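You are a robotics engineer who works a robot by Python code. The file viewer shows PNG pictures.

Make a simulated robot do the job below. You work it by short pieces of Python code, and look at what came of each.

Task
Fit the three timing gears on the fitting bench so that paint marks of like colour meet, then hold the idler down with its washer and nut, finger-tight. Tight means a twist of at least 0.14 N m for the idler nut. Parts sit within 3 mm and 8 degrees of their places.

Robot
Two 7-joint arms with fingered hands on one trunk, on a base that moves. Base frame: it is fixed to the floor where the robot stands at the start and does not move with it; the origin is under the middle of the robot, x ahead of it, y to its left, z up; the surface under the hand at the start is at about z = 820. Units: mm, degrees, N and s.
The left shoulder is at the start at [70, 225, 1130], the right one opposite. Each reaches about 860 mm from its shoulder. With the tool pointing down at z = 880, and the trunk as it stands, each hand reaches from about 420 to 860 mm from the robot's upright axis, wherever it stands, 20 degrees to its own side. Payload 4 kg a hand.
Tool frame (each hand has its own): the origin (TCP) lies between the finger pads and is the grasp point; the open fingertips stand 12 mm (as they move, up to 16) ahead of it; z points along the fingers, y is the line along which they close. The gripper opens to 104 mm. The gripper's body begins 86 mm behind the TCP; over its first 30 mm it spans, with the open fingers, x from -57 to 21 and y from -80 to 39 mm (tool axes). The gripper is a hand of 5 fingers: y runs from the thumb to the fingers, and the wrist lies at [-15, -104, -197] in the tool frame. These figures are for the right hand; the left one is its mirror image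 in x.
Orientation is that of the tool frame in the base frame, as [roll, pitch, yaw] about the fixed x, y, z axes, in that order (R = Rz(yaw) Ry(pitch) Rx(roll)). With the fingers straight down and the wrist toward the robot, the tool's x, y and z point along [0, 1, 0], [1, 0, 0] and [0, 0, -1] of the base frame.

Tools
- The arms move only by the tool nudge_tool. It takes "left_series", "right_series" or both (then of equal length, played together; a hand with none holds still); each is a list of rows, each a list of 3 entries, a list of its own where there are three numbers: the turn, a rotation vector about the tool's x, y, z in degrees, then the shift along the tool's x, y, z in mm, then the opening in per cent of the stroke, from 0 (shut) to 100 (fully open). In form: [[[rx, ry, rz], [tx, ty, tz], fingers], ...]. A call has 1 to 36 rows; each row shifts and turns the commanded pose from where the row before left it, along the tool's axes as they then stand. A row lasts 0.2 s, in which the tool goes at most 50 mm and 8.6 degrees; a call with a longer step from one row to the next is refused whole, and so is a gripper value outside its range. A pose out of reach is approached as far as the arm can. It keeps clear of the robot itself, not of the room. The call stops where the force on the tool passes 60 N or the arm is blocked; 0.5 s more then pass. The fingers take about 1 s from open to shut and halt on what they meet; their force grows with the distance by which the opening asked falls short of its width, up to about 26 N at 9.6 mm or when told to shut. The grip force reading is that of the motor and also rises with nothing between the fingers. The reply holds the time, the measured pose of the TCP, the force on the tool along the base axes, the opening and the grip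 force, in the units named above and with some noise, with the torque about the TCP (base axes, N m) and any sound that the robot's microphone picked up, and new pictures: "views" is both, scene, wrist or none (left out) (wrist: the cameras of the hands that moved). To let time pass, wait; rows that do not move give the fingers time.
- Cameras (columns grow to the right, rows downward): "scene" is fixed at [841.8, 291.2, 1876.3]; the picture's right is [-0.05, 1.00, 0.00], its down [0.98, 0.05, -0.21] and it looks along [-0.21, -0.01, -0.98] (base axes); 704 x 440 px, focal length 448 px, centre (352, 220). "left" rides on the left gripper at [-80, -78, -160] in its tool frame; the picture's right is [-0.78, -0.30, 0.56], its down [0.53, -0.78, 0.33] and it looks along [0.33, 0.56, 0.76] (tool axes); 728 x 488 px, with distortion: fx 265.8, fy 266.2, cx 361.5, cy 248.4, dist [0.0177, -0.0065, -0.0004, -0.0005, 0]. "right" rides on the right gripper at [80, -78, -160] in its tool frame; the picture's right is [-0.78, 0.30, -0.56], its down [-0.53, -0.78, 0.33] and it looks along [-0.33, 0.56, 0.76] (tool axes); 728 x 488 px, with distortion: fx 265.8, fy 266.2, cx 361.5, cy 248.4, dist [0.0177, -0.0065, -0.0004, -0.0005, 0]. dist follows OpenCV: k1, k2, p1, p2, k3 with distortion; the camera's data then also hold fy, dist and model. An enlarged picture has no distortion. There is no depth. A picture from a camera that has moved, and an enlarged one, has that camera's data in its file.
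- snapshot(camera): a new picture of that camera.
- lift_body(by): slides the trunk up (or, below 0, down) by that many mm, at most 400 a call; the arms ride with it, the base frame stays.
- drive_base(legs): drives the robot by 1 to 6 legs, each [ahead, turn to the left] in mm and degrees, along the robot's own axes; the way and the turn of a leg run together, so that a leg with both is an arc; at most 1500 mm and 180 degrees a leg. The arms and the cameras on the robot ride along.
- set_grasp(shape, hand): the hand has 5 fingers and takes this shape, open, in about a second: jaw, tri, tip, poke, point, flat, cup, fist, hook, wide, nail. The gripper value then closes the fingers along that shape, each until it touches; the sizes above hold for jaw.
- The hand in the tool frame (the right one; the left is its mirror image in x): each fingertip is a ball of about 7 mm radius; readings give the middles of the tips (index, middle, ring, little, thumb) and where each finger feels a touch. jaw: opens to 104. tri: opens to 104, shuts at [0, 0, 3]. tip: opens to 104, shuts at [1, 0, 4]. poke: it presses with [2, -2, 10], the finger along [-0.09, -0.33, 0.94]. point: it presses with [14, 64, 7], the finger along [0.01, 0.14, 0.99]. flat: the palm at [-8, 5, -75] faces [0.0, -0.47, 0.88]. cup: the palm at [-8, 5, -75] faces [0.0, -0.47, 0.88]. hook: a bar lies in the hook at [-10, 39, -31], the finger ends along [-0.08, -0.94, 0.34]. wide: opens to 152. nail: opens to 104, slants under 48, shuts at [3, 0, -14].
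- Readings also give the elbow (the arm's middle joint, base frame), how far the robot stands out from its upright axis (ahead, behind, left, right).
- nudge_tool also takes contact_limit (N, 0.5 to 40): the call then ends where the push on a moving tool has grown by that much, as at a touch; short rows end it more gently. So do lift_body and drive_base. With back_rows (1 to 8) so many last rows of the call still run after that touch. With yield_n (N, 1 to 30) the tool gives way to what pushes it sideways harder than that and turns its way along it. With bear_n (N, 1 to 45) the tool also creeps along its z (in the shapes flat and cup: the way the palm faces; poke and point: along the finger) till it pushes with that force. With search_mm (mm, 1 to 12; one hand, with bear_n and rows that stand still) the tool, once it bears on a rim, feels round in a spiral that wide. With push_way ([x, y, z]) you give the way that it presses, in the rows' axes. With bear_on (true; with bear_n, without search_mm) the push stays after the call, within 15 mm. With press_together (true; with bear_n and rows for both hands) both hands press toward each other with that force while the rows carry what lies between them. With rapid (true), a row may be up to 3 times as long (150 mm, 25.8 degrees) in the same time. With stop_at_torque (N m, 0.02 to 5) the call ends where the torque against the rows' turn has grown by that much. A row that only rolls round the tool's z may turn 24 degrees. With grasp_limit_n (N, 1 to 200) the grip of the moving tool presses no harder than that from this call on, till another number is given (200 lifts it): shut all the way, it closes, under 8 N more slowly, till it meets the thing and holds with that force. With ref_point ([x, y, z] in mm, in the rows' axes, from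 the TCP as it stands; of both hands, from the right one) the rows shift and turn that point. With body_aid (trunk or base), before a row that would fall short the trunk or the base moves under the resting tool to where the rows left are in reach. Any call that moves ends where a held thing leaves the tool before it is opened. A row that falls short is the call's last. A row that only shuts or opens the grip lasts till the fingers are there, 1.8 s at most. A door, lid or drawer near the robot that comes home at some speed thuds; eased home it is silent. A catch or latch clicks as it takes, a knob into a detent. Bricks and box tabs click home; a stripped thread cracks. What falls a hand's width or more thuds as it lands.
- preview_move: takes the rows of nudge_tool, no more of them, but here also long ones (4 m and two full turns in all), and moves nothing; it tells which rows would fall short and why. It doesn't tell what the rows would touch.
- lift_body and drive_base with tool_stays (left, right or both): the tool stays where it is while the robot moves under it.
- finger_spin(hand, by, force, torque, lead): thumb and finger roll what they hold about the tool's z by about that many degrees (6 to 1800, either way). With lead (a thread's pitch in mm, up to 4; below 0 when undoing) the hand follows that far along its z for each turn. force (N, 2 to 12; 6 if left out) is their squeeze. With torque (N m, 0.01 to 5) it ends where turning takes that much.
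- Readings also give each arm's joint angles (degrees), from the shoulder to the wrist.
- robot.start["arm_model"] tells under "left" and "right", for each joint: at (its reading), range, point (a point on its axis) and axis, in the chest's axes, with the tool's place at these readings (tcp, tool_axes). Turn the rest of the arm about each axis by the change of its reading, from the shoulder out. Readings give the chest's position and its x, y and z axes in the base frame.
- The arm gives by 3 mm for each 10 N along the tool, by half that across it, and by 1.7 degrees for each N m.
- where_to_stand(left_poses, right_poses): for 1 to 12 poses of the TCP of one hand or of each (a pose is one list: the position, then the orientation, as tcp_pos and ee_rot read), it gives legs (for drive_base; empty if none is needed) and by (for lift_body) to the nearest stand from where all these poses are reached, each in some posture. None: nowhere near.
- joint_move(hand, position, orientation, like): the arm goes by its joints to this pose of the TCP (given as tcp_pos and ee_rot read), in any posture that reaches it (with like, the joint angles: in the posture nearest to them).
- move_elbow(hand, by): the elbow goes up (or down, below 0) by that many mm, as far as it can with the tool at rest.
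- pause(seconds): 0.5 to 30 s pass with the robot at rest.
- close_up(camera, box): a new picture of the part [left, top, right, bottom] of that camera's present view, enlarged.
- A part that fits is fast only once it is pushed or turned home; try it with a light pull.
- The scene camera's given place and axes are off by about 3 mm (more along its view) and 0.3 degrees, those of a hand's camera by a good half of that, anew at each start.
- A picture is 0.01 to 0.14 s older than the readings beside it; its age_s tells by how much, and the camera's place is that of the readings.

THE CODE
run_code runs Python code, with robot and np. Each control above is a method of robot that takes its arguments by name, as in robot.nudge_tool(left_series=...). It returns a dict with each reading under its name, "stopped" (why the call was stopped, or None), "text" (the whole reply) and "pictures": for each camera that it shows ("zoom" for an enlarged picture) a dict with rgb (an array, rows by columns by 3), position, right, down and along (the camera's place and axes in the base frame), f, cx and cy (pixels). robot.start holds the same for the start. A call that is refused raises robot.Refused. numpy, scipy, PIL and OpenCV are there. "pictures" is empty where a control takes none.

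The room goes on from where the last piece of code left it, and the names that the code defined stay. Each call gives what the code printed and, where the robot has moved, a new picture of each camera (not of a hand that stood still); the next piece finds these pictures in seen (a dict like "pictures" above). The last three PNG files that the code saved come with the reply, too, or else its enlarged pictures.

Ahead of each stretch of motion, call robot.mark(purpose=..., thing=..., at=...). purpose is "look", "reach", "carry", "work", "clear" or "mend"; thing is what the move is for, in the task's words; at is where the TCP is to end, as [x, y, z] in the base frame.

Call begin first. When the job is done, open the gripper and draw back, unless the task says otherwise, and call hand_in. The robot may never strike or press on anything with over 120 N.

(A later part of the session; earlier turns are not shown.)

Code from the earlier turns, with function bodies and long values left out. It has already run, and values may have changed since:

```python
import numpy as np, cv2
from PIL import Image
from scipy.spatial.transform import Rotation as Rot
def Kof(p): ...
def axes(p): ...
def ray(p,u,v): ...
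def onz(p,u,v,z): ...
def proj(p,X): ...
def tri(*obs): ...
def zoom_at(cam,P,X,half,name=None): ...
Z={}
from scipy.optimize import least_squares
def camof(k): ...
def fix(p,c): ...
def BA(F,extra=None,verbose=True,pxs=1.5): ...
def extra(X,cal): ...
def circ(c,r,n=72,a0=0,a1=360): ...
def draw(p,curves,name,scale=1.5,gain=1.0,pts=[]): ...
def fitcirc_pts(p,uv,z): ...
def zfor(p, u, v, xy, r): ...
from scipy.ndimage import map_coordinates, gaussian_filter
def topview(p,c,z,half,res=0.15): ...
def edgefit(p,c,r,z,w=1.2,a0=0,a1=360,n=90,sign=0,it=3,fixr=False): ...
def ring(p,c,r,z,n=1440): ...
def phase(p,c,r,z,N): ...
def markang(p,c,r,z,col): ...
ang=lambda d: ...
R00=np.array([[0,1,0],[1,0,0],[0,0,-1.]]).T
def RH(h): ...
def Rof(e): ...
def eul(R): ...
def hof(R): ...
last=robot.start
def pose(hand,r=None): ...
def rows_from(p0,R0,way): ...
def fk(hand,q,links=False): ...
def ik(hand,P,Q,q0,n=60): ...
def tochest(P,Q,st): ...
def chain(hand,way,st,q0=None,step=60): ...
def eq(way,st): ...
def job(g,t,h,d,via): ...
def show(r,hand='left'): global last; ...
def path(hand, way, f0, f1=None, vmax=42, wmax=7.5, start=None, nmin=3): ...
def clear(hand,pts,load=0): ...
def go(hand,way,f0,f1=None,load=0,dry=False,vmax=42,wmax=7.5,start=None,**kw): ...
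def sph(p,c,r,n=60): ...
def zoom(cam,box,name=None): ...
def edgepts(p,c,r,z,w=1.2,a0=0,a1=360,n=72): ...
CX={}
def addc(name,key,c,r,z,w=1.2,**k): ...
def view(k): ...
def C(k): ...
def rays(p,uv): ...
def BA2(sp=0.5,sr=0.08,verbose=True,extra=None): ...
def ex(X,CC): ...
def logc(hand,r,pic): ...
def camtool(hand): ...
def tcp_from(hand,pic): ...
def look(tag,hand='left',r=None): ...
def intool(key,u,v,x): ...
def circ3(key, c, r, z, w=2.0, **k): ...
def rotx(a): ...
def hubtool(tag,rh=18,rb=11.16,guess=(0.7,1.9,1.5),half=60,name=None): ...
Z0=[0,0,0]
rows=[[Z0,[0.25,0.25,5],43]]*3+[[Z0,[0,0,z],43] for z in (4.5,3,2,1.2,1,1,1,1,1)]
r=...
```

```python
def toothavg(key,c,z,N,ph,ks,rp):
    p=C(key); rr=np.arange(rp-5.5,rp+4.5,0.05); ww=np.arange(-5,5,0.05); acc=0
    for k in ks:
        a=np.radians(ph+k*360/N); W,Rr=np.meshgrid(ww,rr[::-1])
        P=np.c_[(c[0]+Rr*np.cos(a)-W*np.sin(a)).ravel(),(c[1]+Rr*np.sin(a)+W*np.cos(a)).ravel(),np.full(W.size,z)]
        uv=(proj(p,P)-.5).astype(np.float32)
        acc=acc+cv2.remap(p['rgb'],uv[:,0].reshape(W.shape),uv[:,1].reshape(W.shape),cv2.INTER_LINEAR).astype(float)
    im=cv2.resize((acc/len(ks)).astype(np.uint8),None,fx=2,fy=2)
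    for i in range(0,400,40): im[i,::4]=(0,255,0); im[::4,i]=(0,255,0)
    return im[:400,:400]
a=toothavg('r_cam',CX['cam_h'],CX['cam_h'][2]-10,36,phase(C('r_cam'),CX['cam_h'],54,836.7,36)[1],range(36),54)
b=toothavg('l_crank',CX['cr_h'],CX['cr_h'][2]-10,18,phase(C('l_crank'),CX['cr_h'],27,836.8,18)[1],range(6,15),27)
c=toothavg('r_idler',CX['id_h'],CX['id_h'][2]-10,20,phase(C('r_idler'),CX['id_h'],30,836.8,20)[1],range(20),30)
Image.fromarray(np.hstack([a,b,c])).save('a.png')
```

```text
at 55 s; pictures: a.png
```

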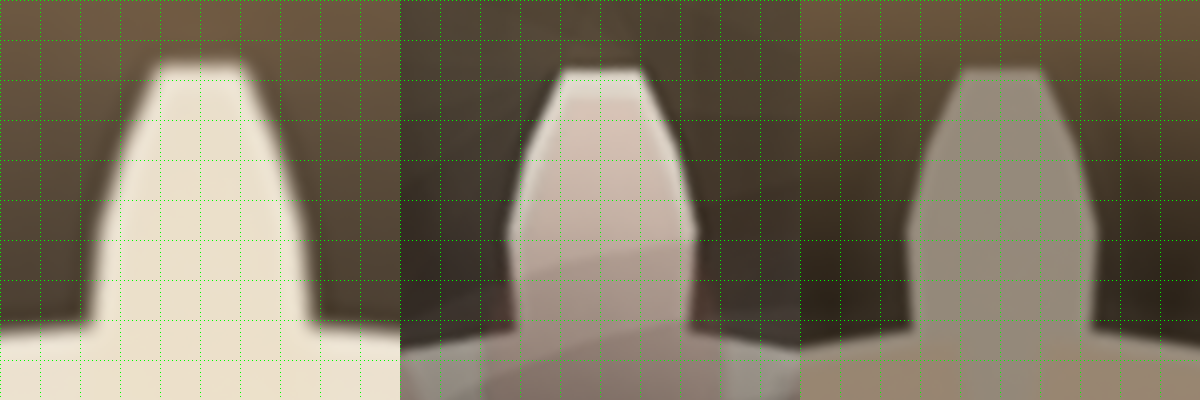

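```python
GM={'cam':dict(N=36,off=0,prof=[(50.35,2.8),(52.7,2.5),(54.6,1.95),(56.92,1.1)],rh=18,rb=11.16),
    'crank':dict(N=18,off=0,prof=[(23.25,2.1),(25.7,2.35),(27.7,1.85),(29.75,1.0)],rh=20,rb=13.18),
    'idler':dict(N=20,off=9,prof=[(26.25,2.2),(28.7,2.38),(30.7,1.85),(32.75,1.0)],rh=16,rb=10.09)}
def gearmodel(g):
    m=GM[g]; P=[];Nn=[];out=[]
    for k in range(m['N']):
        a=np.radians(m['off']+k*360/m['N']); Rk=np.array([[np.cos(a),-np.sin(a)],[np.sin(a),np.cos(a)]])
        poly=[(r,-w) for r,w in m['prof']]+[(r,w) for r,w in m['prof'][::-1]]; poly=np.array(poly)@Rk.T; out+=list(poly)
        for A,B in zip(poly[:-1],poly[1:]):
            d=(B-A)/np.linalg.norm(B-A); P.append([*(A+B)/2,0]); Nn.append([d[1],-d[0],0])
        a2=a+np.pi/m['N']; r0=np.hypot(*m['prof'][0]); P.append([r0*np.cos(a2),r0*np.sin(a2),0]); Nn.append([np.cos(a2),np.sin(a2),0])
    for r in (m['rh'],m['rb']):
        for t in np.linspace(0,2*np.pi,60,endpoint=False): P.append([r*np.cos(t),r*np.sin(t),10]); Nn.append([np.cos(t),np.sin(t),0])
    return np.array(P),np.array(Nn,float),np.c_[np.array(out+out[:1]),np.zeros(len(out)+1)]
for g in GM: GM[g]['P'],GM[g]['Nn'],GM[g]['out']=gearmodel(g)
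def Rz(a): return Rot.from_euler('z',a,degrees=True).as_matrix()
def gearfit(p,g,c,R,ws=(1.5,1.2,0.8,0.6,0.4,0.4),name=None,level=False,gain=1.3):
    m=GM[g]; im=gaussian_filter(np.sqrt(p['rgb'].astype(float)),(0.7,0.7,0)); c=np.array(c,float); A=axes(p); o=np.array(p['position']); H,W=im.shape[:2]
    for w in ws:
        s=np.linspace(-w,w,31); Q=(m['P'][:,None]+m['Nn'][:,None]*s[None,:,None]).reshape(-1,3)@R.T+c
        uv=proj(p,Q); v=np.stack([map_coordinates(im[...,k],[uv[:,1]-.5,uv[:,0]-.5],order=3,mode='nearest',prefilter=False) for k in range(3)],-1).reshape(-1,31,3)
        uv=uv.reshape(-1,31,2); step=np.linalg.norm(uv[:,1]-uv[:,0],axis=1)
        gm=np.linalg.norm(np.gradient(v,axis=1),axis=2)/step[:,None]; i=gm.argmax(1); st=gm.max(1)
        ok=(i>1)&(i<29)&(st>0.3)&(uv[:,15,0]>2)&(uv[:,15,0]<W-2)&(uv[:,15,1]>2)&(uv[:,15,1]<H-2)
        d=rays(p,uv[np.arange(len(i)),i][ok]); P0=m['P'][ok]; N0=m['Nn'][ok]; wt=np.minimum(st[ok],1.5)**.5
        def f(x):
            Rn=Rot.from_rotvec(np.radians(x[3:]*([0,0,1] if level else 1))).as_matrix()@R; oo=Rn.T@(o-c-x[:3]); dd=d@Rn
            E=oo+dd*((P0[:,2]-oo[2])/dd[:,2])[:,None]; return np.r_[((E-P0)*N0).sum(1)*wt,x*1e-3]
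        sol=least_squares(f,np.zeros(6),loss='cauchy',f_scale=max(0.07,w/5)); x=sol.x
        c=c+x[:3]; R=Rot.from_rotvec(np.radians(x[3:]*([0,0,1] if level else 1))).as_matrix()@R
    n=int((np.abs(sol.fun[:-6])<0.12).sum())
    if name: draw(p,[m['out']@R.T+c,circ([0,0,10],m['rh'])@R.T+c,circ([0,0,10],m['rb'])@R.T+c],name,scale=1.4,gain=gain)
    return c,R,n
def rep(tag,c,R,n):
    Pe,Re=tcp_from('left',Z[tag[0].upper()+tag[1:]]); ct=Re.T@(c-Pe); Rt=Re.T@R
    print(tag,'n',n,'face centre',c,'mark %.2f'%ang(R[:,0]),'tilt',np.degrees(R[:2,2]),'| in tool',ct,'axis',np.degrees(Rt[:2,2]),'mark %.2f'%ang(Rt[:,0]))
    return ct,Rt
ct=None
for tag in ['l19','l20','l21a','l21b','l21c','l21d']:
    Pe,Re=tcp_from('left',Z[tag[0].upper()+tag[1:]])
    if ct is None: c,R=np.array([787.76,-102.65,836.84]),Rz(-69.75)
    else: c,R=Pe+Re@ct,Re@Rt
    if tag=='l20': c=np.array([786.36,-101.3,836.56])
    c,R,n=gearfit(C(tag+'_hub'),'cam',c,R,name='a.png' if tag=='l21d' else None,ws=(2,2,1.5,1.5,1.2,0.8,0.6,0.4,0.4)); ct,Rt=rep(tag,c,R,n)
```

```text
l19 n 232 face centre [ 788.12 -102.67  836.38] mark -69.60 tilt [ 0.05 -0.05] | in tool [ 0.29  0.84 -6.78] axis [-0.04  0.33] mark 111.54
l20 n 218 face centre [ 786.82 -101.29  835.96] mark -69.55 tilt [-0.02 -0.12] | in tool [-1.48  0.34 -7.55] axis [-0.07  0.49] mark 111.77
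l21a n 213 face centre [ 786.84 -100.92  837.2 ] mark -70.03 tilt [-0.01 -0.06] | in tool [-1.48  0.56 -6.74] axis [0.06 0.4 ] mark 112.15
l21b n 221 face centre [ 786.67 -101.04  837.19] mark -70.14 tilt [-0.01 -0.05] | in tool [-1.5   0.45 -6.44] axis [-0.    0.32] mark 112.20
l21c n 220 face centre [ 785.94 -102.92  835.08] mark -71.00 tilt [-0.03 -0.06] | in tool [-1.42  0.23 -5.87] axis [-0.02  0.34] mark 112.92
l21d n 224 face centre [ 787.94 -102.44  836.88] mark -72.44 tilt [ 0.64 -0.17] | in tool [-1.6   0.25 -5.  ] axis [0.47 0.86] mark 114.37
at 55 s; pictures: a.png
```

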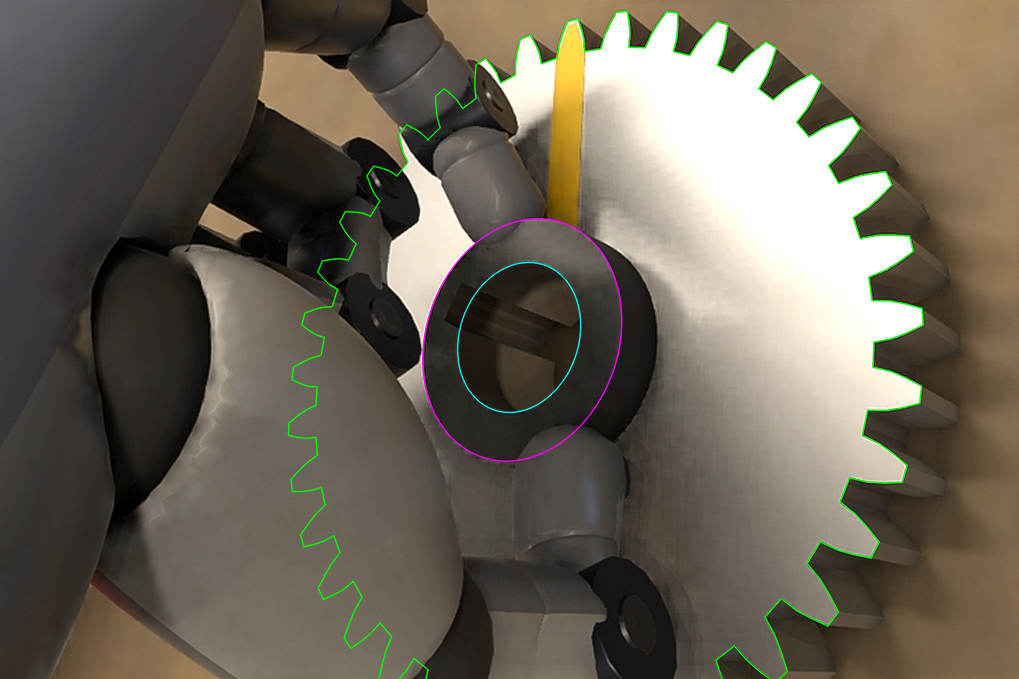

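```python
def track(tag,g,half=85,name='a.png',hand='left',**k):
    global ct,Rt,gC,gR,Pe,Re
    look(tag); K=tag[0].upper()+tag[1:]; Pe,Re=tcp_from('left',Z[K]); c,R=Pe+Re@ct,Re@Rt
    Z[tag+'_hub']=zoom_at('left',Z[K],c,half)
    gC,gR,n=gearfit(C(tag+'_hub'),g,c,R,name=name,**{'ws':(2.5,2,2,1.5,1.5,1.2,0.8,0.6,0.4,0.4),**k}); ct,Rt=rep(tag,gC,gR,n); return n
robot.mark(purpose='carry',thing='large timing gear (yellow mark)',at=[502,506,856])
r=robot.nudge_tool(left_series=[[Z0,[0,0,-z],0] for z in (2,4,5,4)]+[[Z0,Z0,0]]*2); show(r)
track('l22','cam')
if r['stopped'] is None:
    r=robot.pause(seconds=1.5); show(r); track('l23','cam',name='b.png')
```

```text
t 57.6 stopped: None | pos [ 786.6 -100.1  851.5] h -48.00 tilt [ 0.21 -0.08] | F [-0.8, 1.0, -10.4] T [0.03, -0.06, 0.03] | w 26.7 gf 25.6
   tips [[-8.3, 21.2, -11.4], [9.0, -1.7, -58.1], [24.6, -5.0, -65.1], [37.0, -5.3, -71.7], [-4.9, -24.1, -13.1]] q [77.9, -9.1, -84.2, 46.5, 75.5, -50.0, 0.6]
    ['left_touch: [[-7.3, 17.0, -10.2], -, -, -, [-4.5, -19.1, -10.8]]', "left joints allow a turn about the tool's z of: [20.0, -60.0]", 'robot x, y, heading: [141.2, 10.4, 6.7]']
l22 n 45 face centre [ 780.83 -102.14  859.91] mark -73.93 tilt [-1.22  0.35] | in tool [-4.89 -1.88 -9.09] axis [-0.67 -0.79] mark 115.77
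t 59.1 stopped: None | pos [ 786.7 -100.2  851.3] h -48.10 tilt [ 0.14 -0.01] | F [0.2, 0.5, -11.6] T [0.05, -0.02, 0.04] | w 26.5 gf 26.0
   tips [[-8.3, 21.2, -11.4], [9.0, -1.7, -58.1], [24.6, -5.0, -65.1], [37.0, -5.3, -71.7], [-5.9, -23.8, -13.0]] q [77.9, -9.2, -84.2, 46.5, 75.5, -50.0, 0.5]
    ['left_touch: [[-8.7, 16.9, -10.2], -, -, -, [-5.5, -19.0, -10.0]]', 'robot x, y, heading: [141.2, 10.4, 6.7]']
l23 n 46 face centre [ 781.29 -102.28  859.44] mark -74.11 tilt [-3.11 -2.87] | in tool [-4.63 -1.7  -8.88] axis [-4.21  0.34] mark 115.94
at 59 s; pictures: scene, left, a.png, b.png
```

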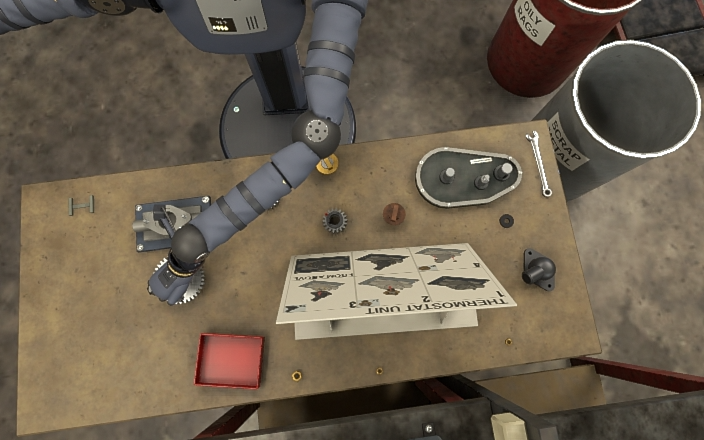

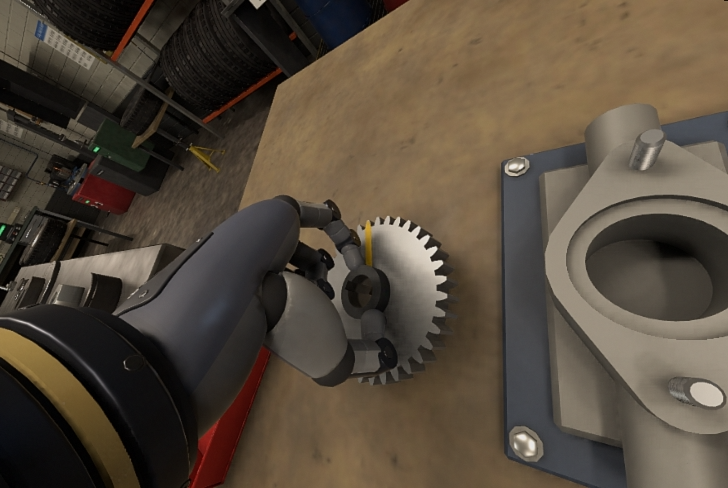

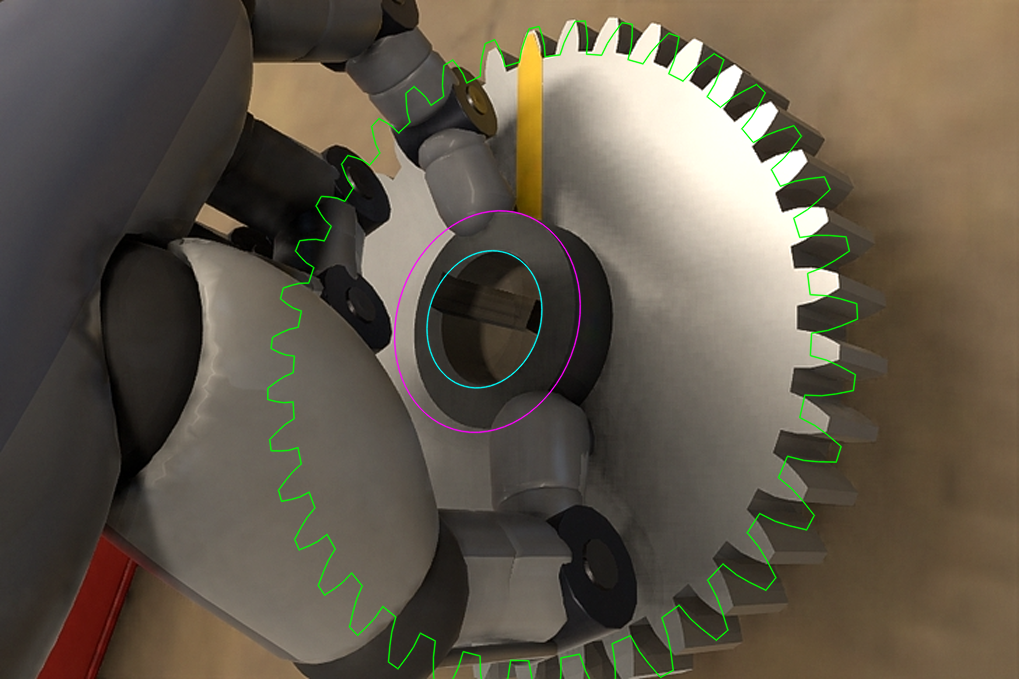

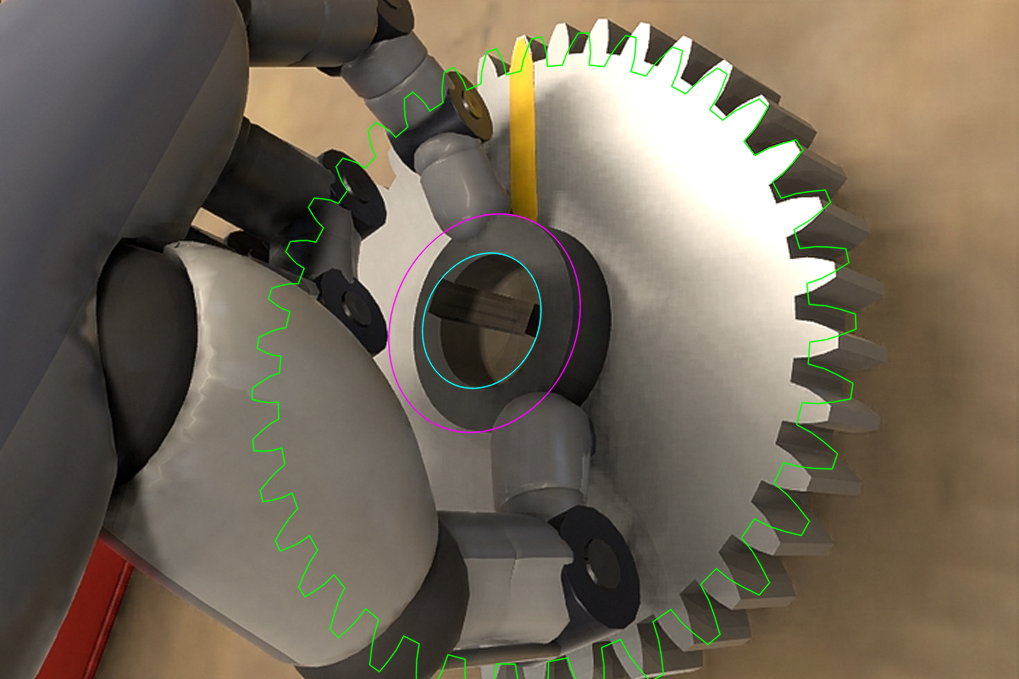

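```python
def msfit(tag,g,ct0,Rt0,tilts,dxs=(0,),name=None,spins=(0,),dzs=(0,)):
    Pe,Re=tcp_from('left',Z[tag[0].upper()+tag[1:]]); best=None
    for t in tilts:
      for dx in dxs:
        for sp in spins:
          for dz in dzs:
            R=Re@Rot.from_rotvec(np.radians([0,t,0])).as_matrix()@Rt0@Rz(sp)
            c,R,n=gearfit(C(tag+'_hub'),g,Pe+Re@(ct0+[dx,0,dz]),R,ws=(2.5,2,2,1.5,1.2,0.8,0.6,0.4))
            if best is None or n>best[2]: best=(c,R,n)
    c,R,n=gearfit(C(tag+'_hub'),g,best[0],best[1],name=name)
    return rep(tag,c,R,n)+(c,R)
Rt0=R00.T@Rz(-25); ct0=np.array([-3,0,-4.])
ct,Rt,gC,gR=msfit('l22','cam',ct0,Rt0,(-8,-13,-18),(-2,0,2),'a.png')
ct,Rt,gC,gR=msfit('l23','cam',ct,Rt,(0,-2),(0,),'b.png')
```

```text
l22 n 247 face centre [ 782.07 -103.54  854.84] mark -71.59 tilt [6.42 4.5 ] | in tool [-4.92 -0.05 -3.99] axis [7.79 1.21] mark 113.44
l23 n 253 face centre [ 781.69 -104.08  854.51] mark -69.71 tilt [6.89 4.91] | in tool [-5.53 -0.12 -3.95] axis [8.44 1.2 ] mark 111.54
at 59 s; pictures: a.png, b.png
```

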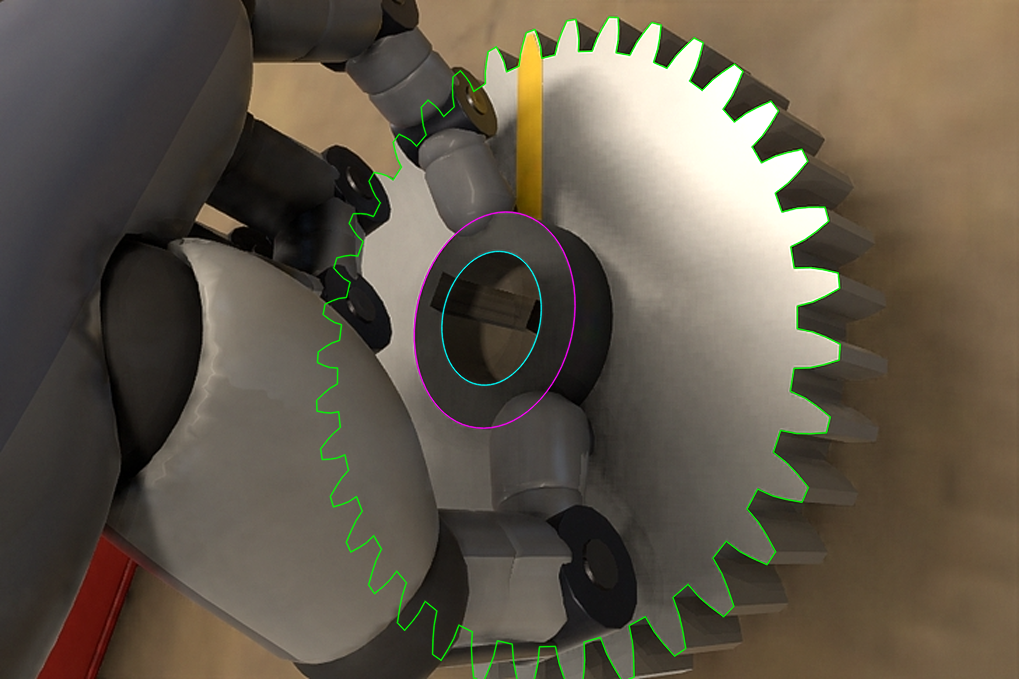

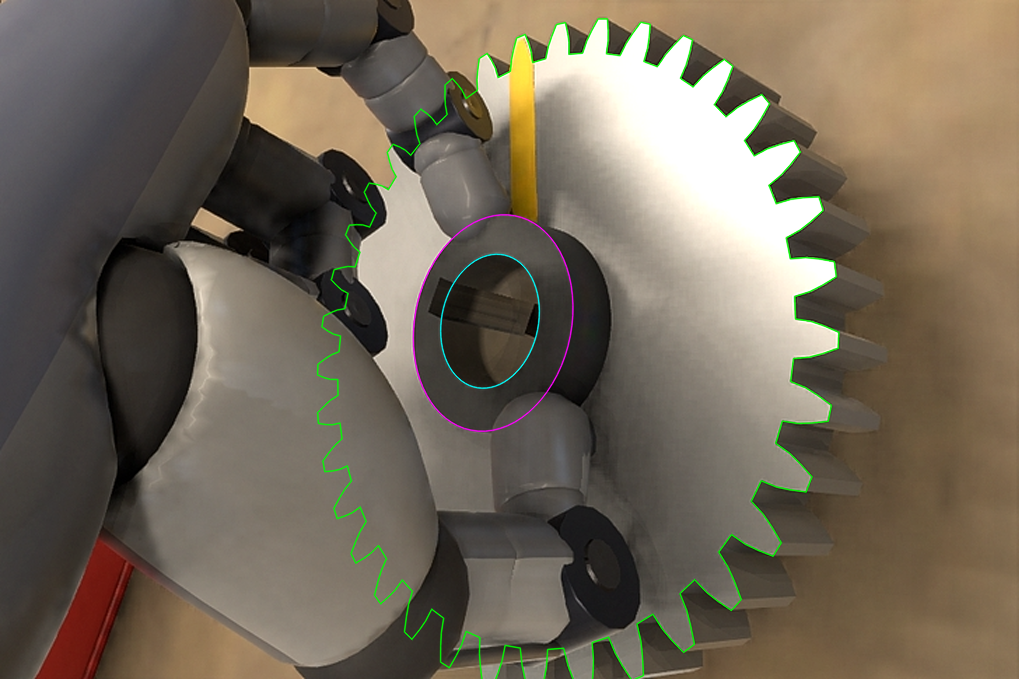

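```python
r=robot.pause(seconds=2); show(r); track('l24','cam',name='a.png')
```

```text
t 61.1 stopped: None | pos [ 786.8 -100.1  851.3] h -48.10 tilt [0.22 0.06] | F [0.5, 0.4, -11.3] T [0.05, -0.03, 0.0] | w 26.5 gf 25.6
   tips [[-8.3, 21.2, -11.4], [9.0, -1.7, -58.1], [24.6, -5.0, -65.1], [37.0, -5.3, -71.7], [-6.9, -24.6, -14.2]] q [77.9, -9.2, -84.2, 46.5, 75.5, -50.0, 0.5]
    ['left_touch: [[-8.0, 15.7, -9.9], -, -, -, [-6.5, -18.9, -10.3]]', 'robot x, y, heading: [141.2, 10.4, 6.7]']
l24 n 121 face centre [ 780.96 -104.48  854.6 ] mark -72.09 tilt [7.04 5.36] | in tool [-6.43 -0.3  -3.98] axis [8.87 0.96] mark 113.92
at 61 s; pictures: scene, a.png
```

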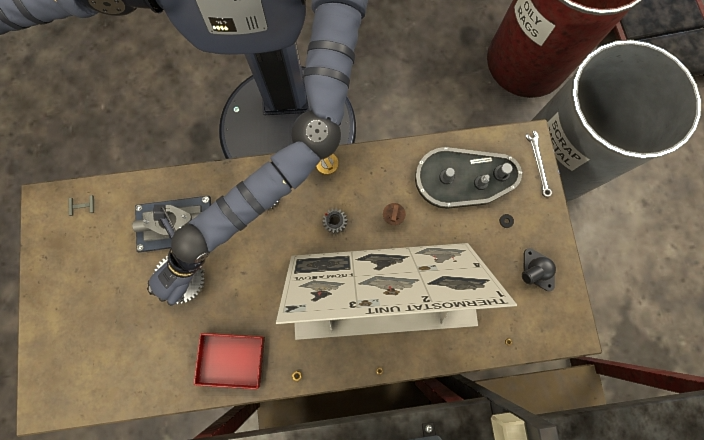

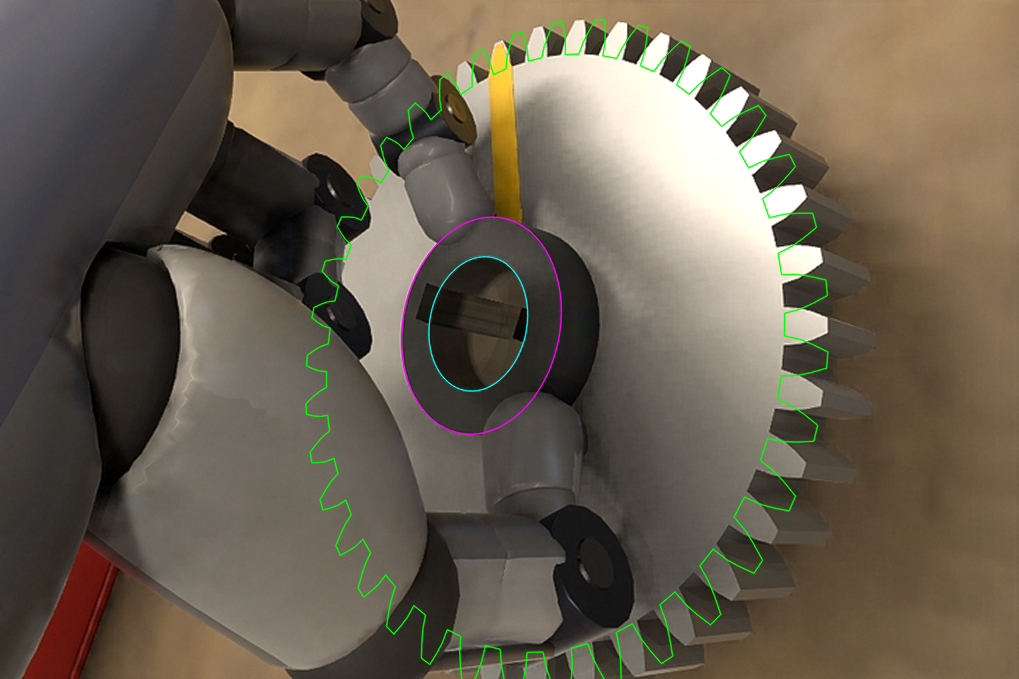

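```python
ct,Rt,gC,gR=msfit('l24','cam',ct,Rt,(0,),(0,),None,spins=(4,5.5))
for tag in ('l25','l26'):
    r=robot.pause(seconds=2); show(r); Rt=Rt@Rz(1.5); track(tag,'cam',name='a.png')
    if r['stopped'] or abs(r['left_fingertips'][4][0])>11: break
```

```text
l24 n 253 face centre [ 781.05 -104.49  854.48] mark -67.39 tilt [7.07 5.41] | in tool [-6.37 -0.23 -3.86] axis [8.92 0.95] mark 109.23
t 63.1 stopped: None | pos [ 786.8 -100.2  851.3] h -48.10 tilt [0.22 0.06] | F [0.0, 0.1, -11.4] T [0.04, -0.06, 0.01] | w 26.5 gf 25.8
   tips [[-8.3, 21.2, -11.4], [9.0, -1.7, -58.1], [24.6, -5.0, -65.1], [37.0, -5.3, -71.7], [-6.9, -24.6, -14.2]] q [77.9, -9.2, -84.2, 46.5, 75.5, -50.0, 0.5]
    ['left_touch: [[-7.6, 15.9, -9.7], -, -, -, [-6.1, -19.6, -9.7]]', 'robot x, y, heading: [141.2, 10.4, 6.7]']
l25 n 251 face centre [ 781.05 -104.51  854.49] mark -67.39 tilt [7.08 5.4 ] | in tool [-6.41 -0.23 -3.86] axis [8.92 0.96] mark 109.23
t 65.1 stopped: None | pos [ 785.8 -101.9  853.1] h -48.10 tilt [ 0.34 -0.23] | F [-0.5, -0.2, -0.1] T [-0.03, -0.01, -0.01] | w 0.0 gf 0.1
   tips [[-3.9, 4.2, -13.0], [9.5, -4.0, -47.2], [24.8, -7.3, -54.2], [36.3, -8.7, -61.2], [-3.1, -11.1, -15.8]] q [77.8, -9.2, -84.1, 46.4, 75.5, -50.0, 0.5]
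    ['robot x, y, heading: [141.2, 10.4, 6.7]']
l26 n 20 face centre [ 783.92 -104.97  854.94] mark -65.45 tilt [7.41 3.99] | in tool [-3.43  1.56 -1.13] axis [8.27 2.27] mark 107.34
at 65 s; pictures: scene, left, a.png
```

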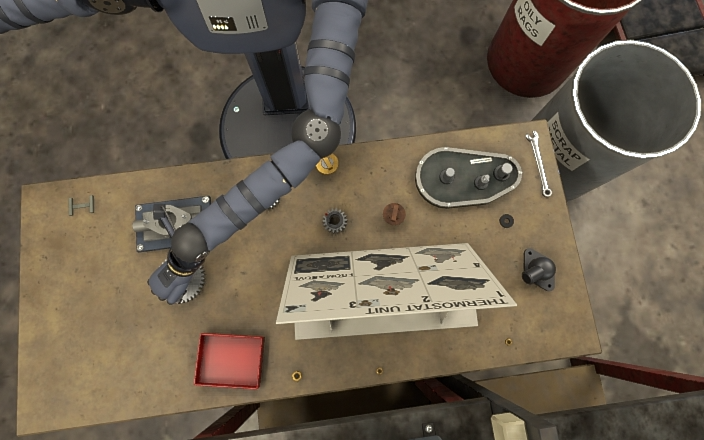

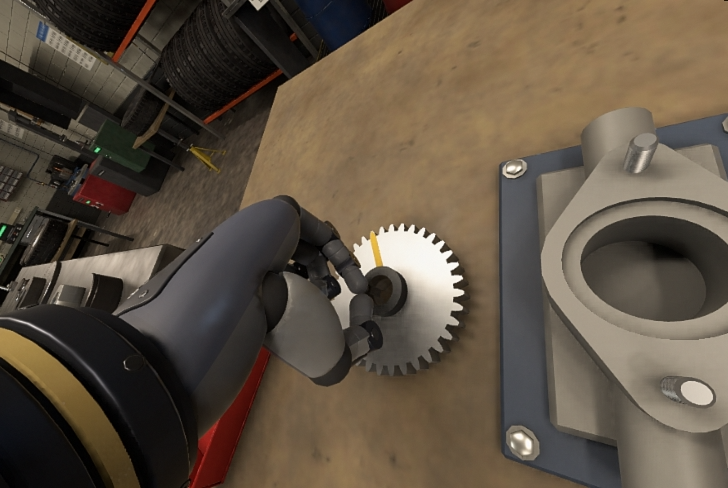

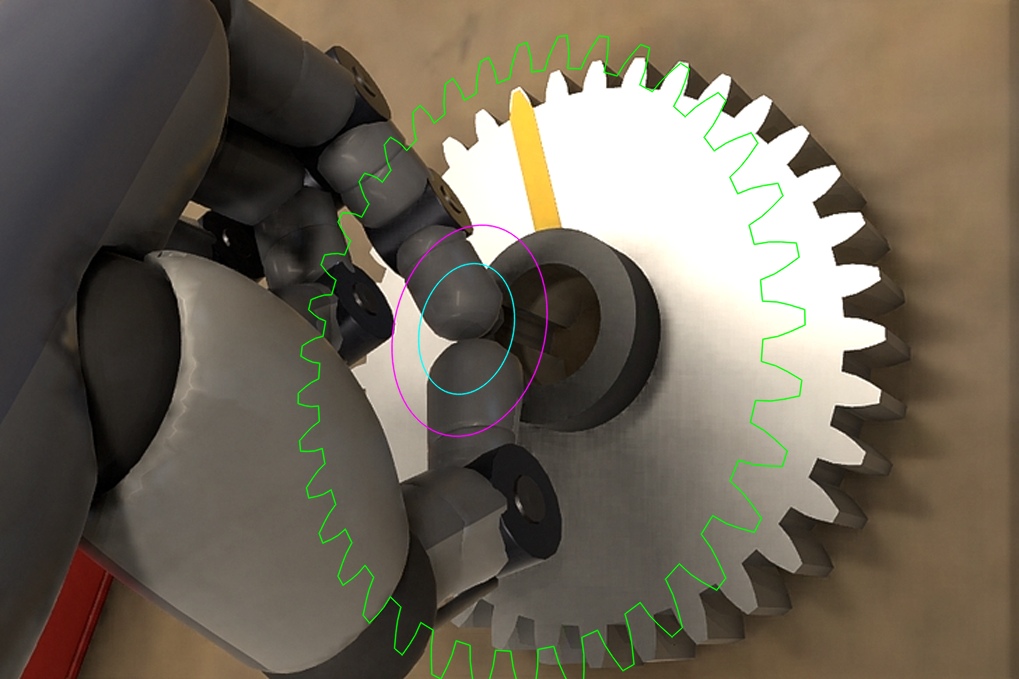

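```python
Pe,Re=tcp_from('left',Z['L26']); c0=onz(C('l26_hub'),548/1.4,330/1.4,846.3)-[0,0,10]
res=[gearfit(C('l26_hub'),'cam',c0,Rz(a),ws=(2.5,2,2,1.5,1.2,0.8,0.6,0.4)) for a in (-62,-59,-56,-53)]
gC,gR,n=max(res,key=lambda t:t[2]); gC,gR,n=gearfit(C('l26_hub'),'cam',gC,gR,name='a.png'); rep('l26',gC,gR,n)
def gpose(c,h,tilt=9.5,z=837.5,u=33.0):
    return np.r_[c[0]+u*np.cos(np.radians(h)),c[1]+u*np.sin(np.radians(h)),z],RH(h)@rotx(tilt)
P,R=pose('left'); B=np.array([755,20])
for hg,he in [(-30,50),(-40,45),(-20,50),(-10,50)]:
    a=gpose(B,hg); e=gpose([502,506],he,z=885)
    way=[([*gC[:2],848],RH(-48),50),([*B,848],RH(10),50),([*B,880],RH(10),50),(a[0]+[0,0,30],a[1],50),(*a,50),(a[0]+[0,0,70],a[1],50),(*gpose([600,220],(hg+he)/2,z=915),50),(e[0]+[0,0,25],e[1],50),(*e,50)]
    print(hg,he,robot.preview_move(left_series=rows_from(P,R,way))['text'].split('\n')[0][:220],clear('left',way))
    o=chain('left',[(w[0],w[1]) for w in way],(141.5,8,6.9,2),q0=last['left_joint angles']); print(o[1],o[4],o[-1])
```

```text
l26 n 280 face centre [ 781.19 -109.96  837.22] mark -56.87 tilt [ 0.03 -0.06] | in tool [-8.82  3.37 16.59] axis [0.08 0.36] mark 98.77
-30 50 every row is in reach (np.float64(32.97061383473639), 6, 1)
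(np.float64(0.0), array([ 78.,   6., -89.,  78.,  42., -79.,  80.]), np.float64(29.0)) (np.float64(0.0), array([ 77.,   1., -82.,  56.,  67., -63.,  20.]), np.float64(24.0)) (np.float64(0.0), array([ 75.,  89., -81., 115.,  61., -76.,  74.]), np.float64(29.0))
-40 45 every row is in reach (np.float64(32.92440168118951), 6, 4)
(np.float64(0.0), array([ 78.,   6., -89.,  78.,  42., -79.,  80.]), np.float64(29.0)) (np.float64(0.0), array([ 77.,   1., -81.,  54.,  72., -62.,   6.]), np.float64(24.0)) (np.float64(0.0), array([ 73.,  90., -80., 115.,  62., -73.,  69.]), np.float64(29.0))
-20 50 every row is in reach (np.float64(33.596391373401204), 6, 1)
(np.float64(0.0), array([ 78.,   6., -89.,  78.,  42., -79.,  80.]), np.float64(29.0)) (np.float64(0.0), array([ 78.,   1., -84.,  58.,  62., -65.,  32.]), np.float64(24.0)) (np.float64(0.0), array([ 76.,  89., -82., 115.,  61., -76.,  74.]), np.float64(29.0))
-10 50 every row is in reach (np.float64(34.10388508412722), 6, 1)
(np.float64(0.0), array([ 78.,   6., -89.,  78.,  42., -79.,  80.]), np.float64(29.0)) (np.float64(0.0), array([ 78.,   1., -84.,  58.,  58., -68.,  44.]), np.float64(24.0)) (np.float64(0.0), array([ 77.,  89., -83., 115.,  61., -76.,  74.]), np.float64(29.0))
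at 65 s; pictures: scene, a.png
```

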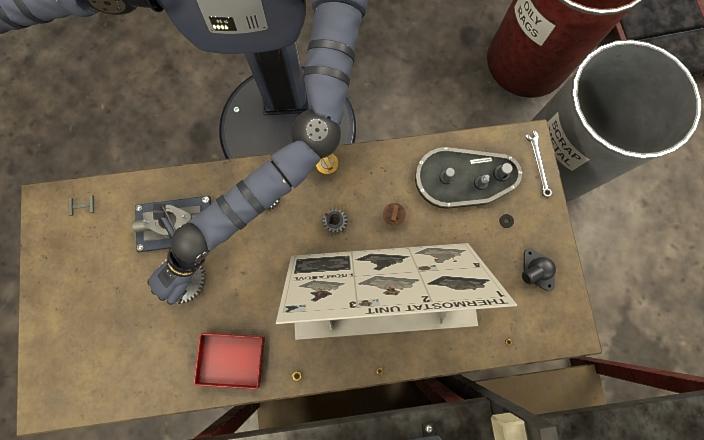

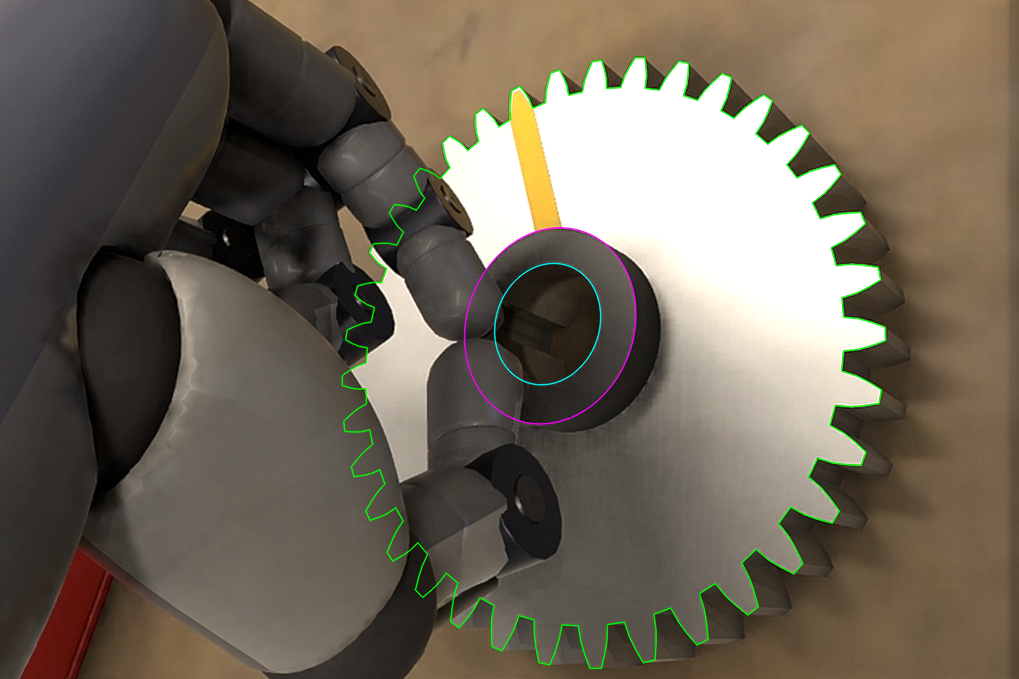

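```python
robot.mark(purpose='mend',thing='large timing gear: slide it nearer for a bore-and-rim grip',at=[781,-110,848])
BIAS=np.array([0.7,1.7,0])
Rg=RH(-48); T=gC-Rg@(BIAS+[0,0.3,0]); print(T)
r=robot.nudge_tool(left_series=rows_from(Pe,Re,[([*(Pe[:2]+(T[:2]-Pe[:2])*a),Pe[2]+10*a],Rg,f) for a,f in ((.3,15),(.75,30),(1,45))])); show(r)
r=robot.set_grasp(shape='tri',hand='left')
z0=Pe[2]+10; zt=gC[2]+12.6
rows=[[Z0,[0,0,0],60]]+[[Z0,[0,0,(z0-zt)*a],f] for a,f in ((.15,50),(.3,45),(.3,44),(.15,44),(.1,44))]
r=robot.nudge_tool(left_series=rows); show(r)
ct,Rt=np.array([0.7,2,12.6]),Rg.T@gR; track('l27','cam')
```

```text
[ 779.34 -108.94  837.22]
t 66.9 stopped: None | pos [ 779.6 -108.3  862.2] h -48.00 tilt [-0.22 -0.2 ] | F [-0.9, 0.2, 0.3] T [-0.01, -0.01, -0.02] | w 44.4 gf 0.1
   tips [[-1.6, 30.6, -13.8], [9.5, -4.0, -47.2], [25.6, -6.9, -55.6], [36.3, -8.7, -61.2], [-0.6, -31.1, -14.3]] q [78.6, -9.7, -83.7, 47.1, 75.4, -51.3, 1.8]
    ["left joints allow a turn about the tool's z of: [20.0, -50.0]", 'robot x, y, heading: [141.2, 10.4, 6.7]']
t 69.9 stopped: None | pos [ 781.1 -107.1  847.7] h -48.00 tilt [-0.22 -0.2 ] | F [-0.1, 0.3, 0.4] T [0.01, -0.01, -0.01] | w 47.2 gf 0.1
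   tips [[-9.5, 29.9, 4.2], [8.7, 29.2, 3.1], [25.6, -6.9, -55.6], [36.7, -7.6, -62.1], [0.1, -31.3, 2.5]] q [77.2, -10.0, -83.9, 46.0, 74.9, -50.2, 1.0]
    ["left joints allow a turn about the tool's z of: [20.0, -50.0]", 'robot x, y, heading: [141.2, 10.4, 6.7]']
l27 n 292 face centre [ 780.47 -110.35  836.64] mark -56.83 tilt [ 0.08 -0.  ] | in tool [-1.22  1.79 11.81] axis [-0.31 -0.02] mark 98.79
at 70 s; pictures: scene, left, a.png
```

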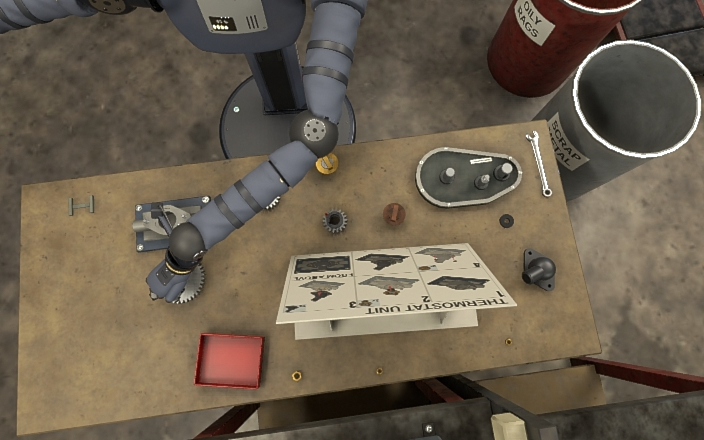

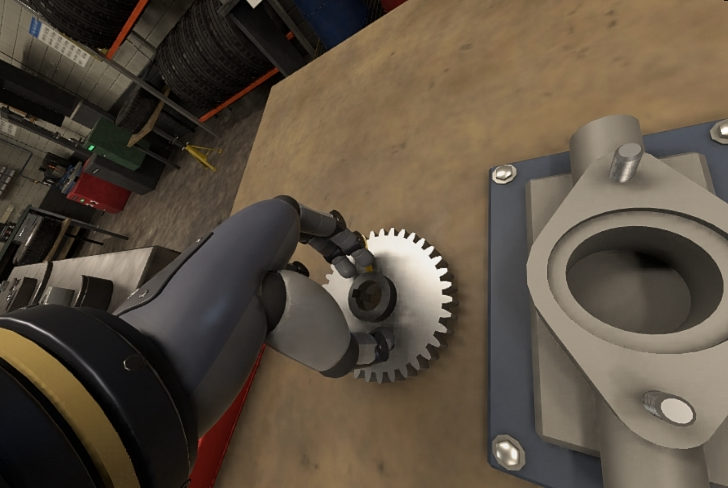

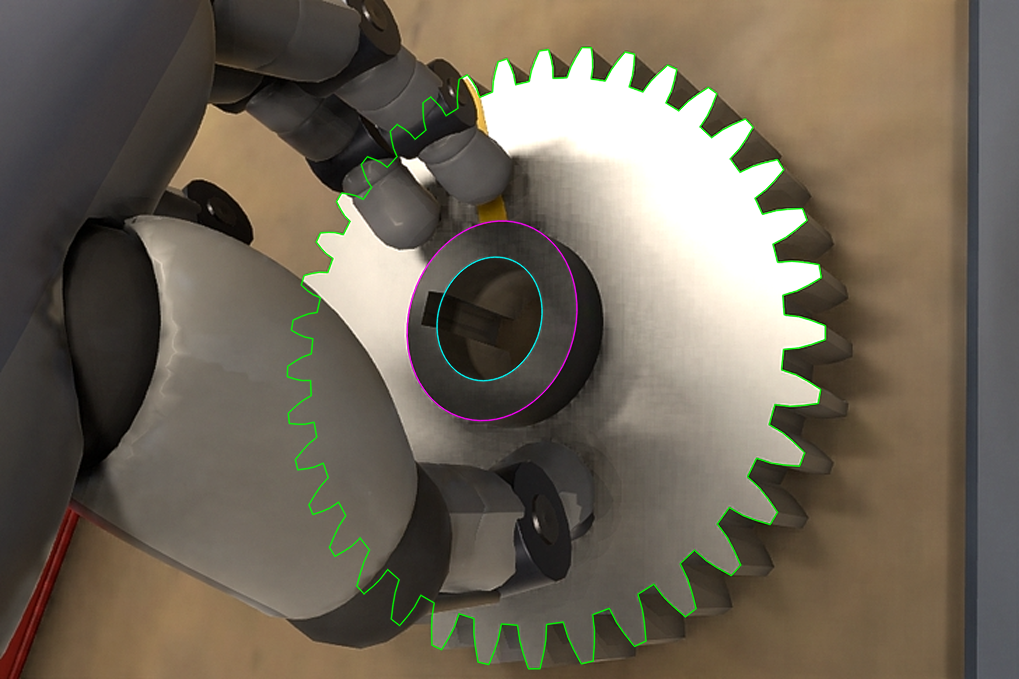

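```python
r=robot.nudge_tool(left_series=[[Z0,[-1.5,0,0],38],[Z0,Z0,0],[Z0,Z0,0],[Z0,Z0,0]],bear_n=3); show(r)
P,R=pose('left')
rows,pts=path('left',[([777,-50,P[2]],RH(-20)),([755,20,P[2]],RH(12))],0,vmax=13,wmax=6)
print(len(rows),clear('left',pts,60),robot.preview_move(left_series=rows)['text'].split('\n')[0])
robot.mark(purpose='mend',thing='large timing gear: slide it nearer for a bore-and-rim grip',at=[755,20,848])
r=robot.nudge_tool(left_series=rows,bear_n=3); show(r)
look('l28'); Pe,Re=tcp_from('left',Z['L28']); Z['l28_hub']=zoom_at('left',Z['L28'],Pe+Re@ct,85)
ct,Rt,gC,gR=msfit('l28','cam',ct,Rt,(0,),(0,2),'a.png',spins=(-12,-9,-6,-3,0,3))
```

```text
t 72.4 stopped: None | pos [ 780.6 -110.   847.4] h -48.00 tilt [-0.16 -0.28] | F [0.9, -1.1, 2.6] T [-0.01, 0.0, 0.04] | w 26.1 gf 26.1
   tips [[-10.0, 18.7, 3.7], [8.9, 21.1, 2.7], [25.2, -5.1, -64.3], [37.6, -6.0, -69.7], [-1.1, -21.9, 4.0]] q [77.1, -10.0, -84.0, 46.4, 74.5, -50.1, 1.5]
    ['left_touch: [[-7.5, 17.3, 4.9], [6.7, 17.2, 3.3], -, -, [-0.2, -18.2, 3.7]]', "left joints allow a turn about the tool's z of: [20.0, -50.0]", 'robot x, y, heading: [141.2, 10.4, 6.7]']
13 (np.float64(69.5131453454113), 12, 6) every row is in reach
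t 75.4 stopped: None | pos [754.5  18.8 847.4] h 12.10 tilt [0.39 0.08] | F [2.1, -3.8, 3.8] T [-0.06, -0.14, -0.11] | w 24.6 gf 25.4
   tips [[-8.3, 19.9, 4.2], [9.2, 20.8, 4.4], [25.2, -4.6, -64.6], [37.6, -6.0, -69.7], [-0.1, -22.1, 2.9]] q [77.2, 4.7, -88.6, 77.4, 40.5, -80.6, 81.8]
    ['left_touch: [[-7.1, 16.2, 4.4], [7.7, 17.2, 3.8], -, -, [-0.2, -16.9, 2.6]]', "left joints allow a turn about the tool's z of: [120.0, -60.0]", 'robot x, y, heading: [141.3, 10.4, 6.7]']
l28 n 269 face centre [754.84  19.33 835.3 ] mark -0.58 tilt [0.12 0.06] | in tool [ 1.52  1.55 11.73] axis [-0.02  0.45] mark 102.46
at 75 s; pictures: scene, left, a.png
```

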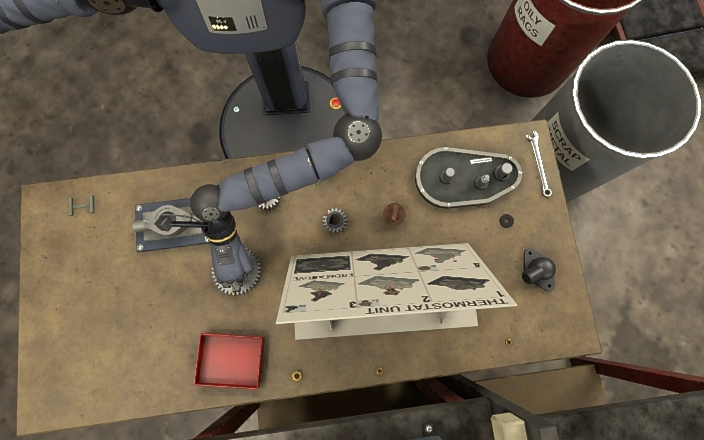

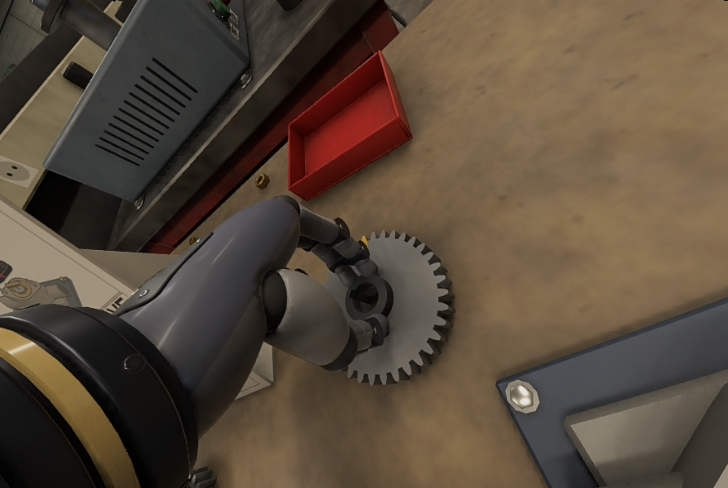

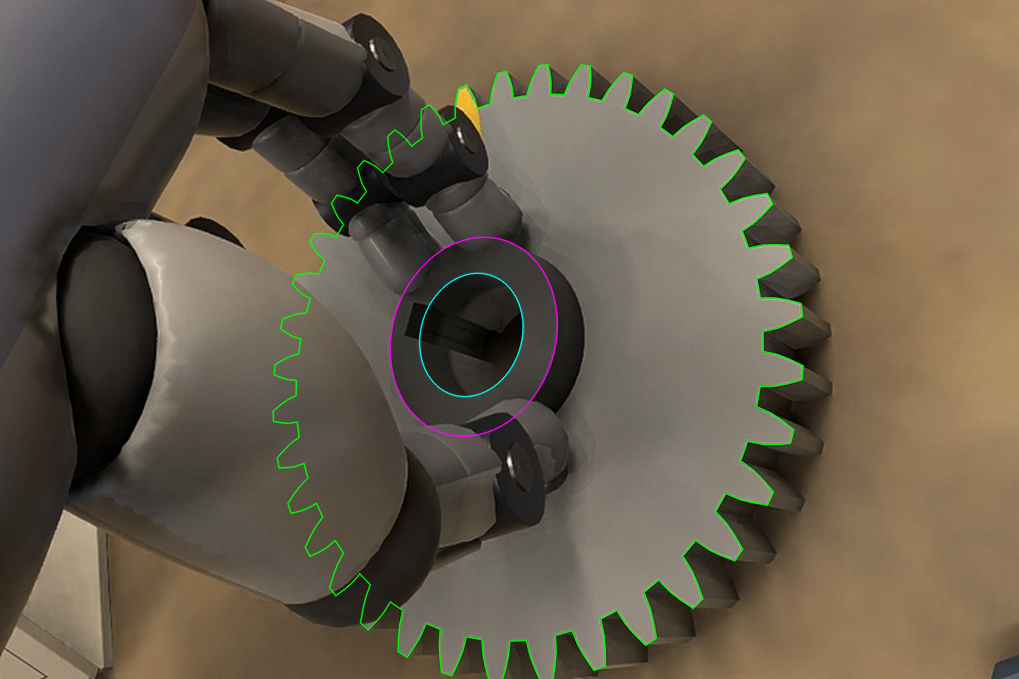

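```python
HG=-35.6; gW=gC.copy(); gW[2]=836; gRW=gR.copy()
Pg,Rg=gpose(gW,HG,u=34.4,z=838.5); Pg=Pg-Rg@BIAS*0
robot.mark(purpose='reach',thing='large timing gear (thumb in the bore, fingers on the rim)',at=Pg.round(0).tolist())
P,R=pose('left'); P=(P+Pe)/2
rows=[[Z0,Z0,48]]
rw,pts=path('left',[(P+[0,0,16],R),((P+Pg)/2*[1,1,0]+[0,0,868],RH(-12)@rotx(5)),(Pg+[0,0,20],Rg)],48,51,vmax=14,wmax=7,start=(P,R))
print(len(rw),clear('left',pts))
r=robot.nudge_tool(left_series=rows+rw); show(r)
look('l29'); Pe,Re=tcp_from('left',Z['L29']); Z['l29_hub']=zoom_at('left',Z['L29'],gW,90)
gC,gR,n=gearfit(C('l29_hub'),'cam',gW,gRW,name='a.png',ws=(2.5,2,2,1.5,1.2,0.8,0.6,0.4)); ct,Rt=rep('l29',gC,gR,n)
tips=np.array(r['left_fingertips'])[[0,1,4]]
print('tips rel. gear (u,v,z)',(Pe+(tips+BIAS)@Re.T-gC)@Rz(HG))
```

```text
11 (np.float64(69.36264694878774), 1, 4)
t 79.0 stopped: None | pos [781.6   0.9 857.7] h -35.70 tilt [-7.84  5.63] | F [-0.1, -0.3, 0.8] T [0.0, -0.03, -0.01] | w 52.0 gf 0.0
   tips [[-8.8, 33.4, 4.0], [9.1, 33.2, 4.7], [25.1, -7.1, -56.5], [35.8, -8.5, -61.3], [-0.5, -33.6, 3.2]] q [78.8, 1.2, -81.5, 55.6, 70.5, -63.6, 12.2]
    ["left joints allow a turn about the tool's z of: [40.0, -70.0]", 'robot x, y, heading: [141.2, 10.4, 6.7]']
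l29 n 306 face centre [755.43  20.52 836.77] mark -0.52 tilt [-0.04  0.01] | in tool [ -1.03 -28.84  26.75] axis [-0.02 -9.76] mark 54.46
tips rel. gear (u,v,z) [[66.86 -7.14 11.57]
 [66.57 10.76 10.91]
 [ 0.98  1.23 23.73]]
at 79 s; pictures: scene, left, a.png
```

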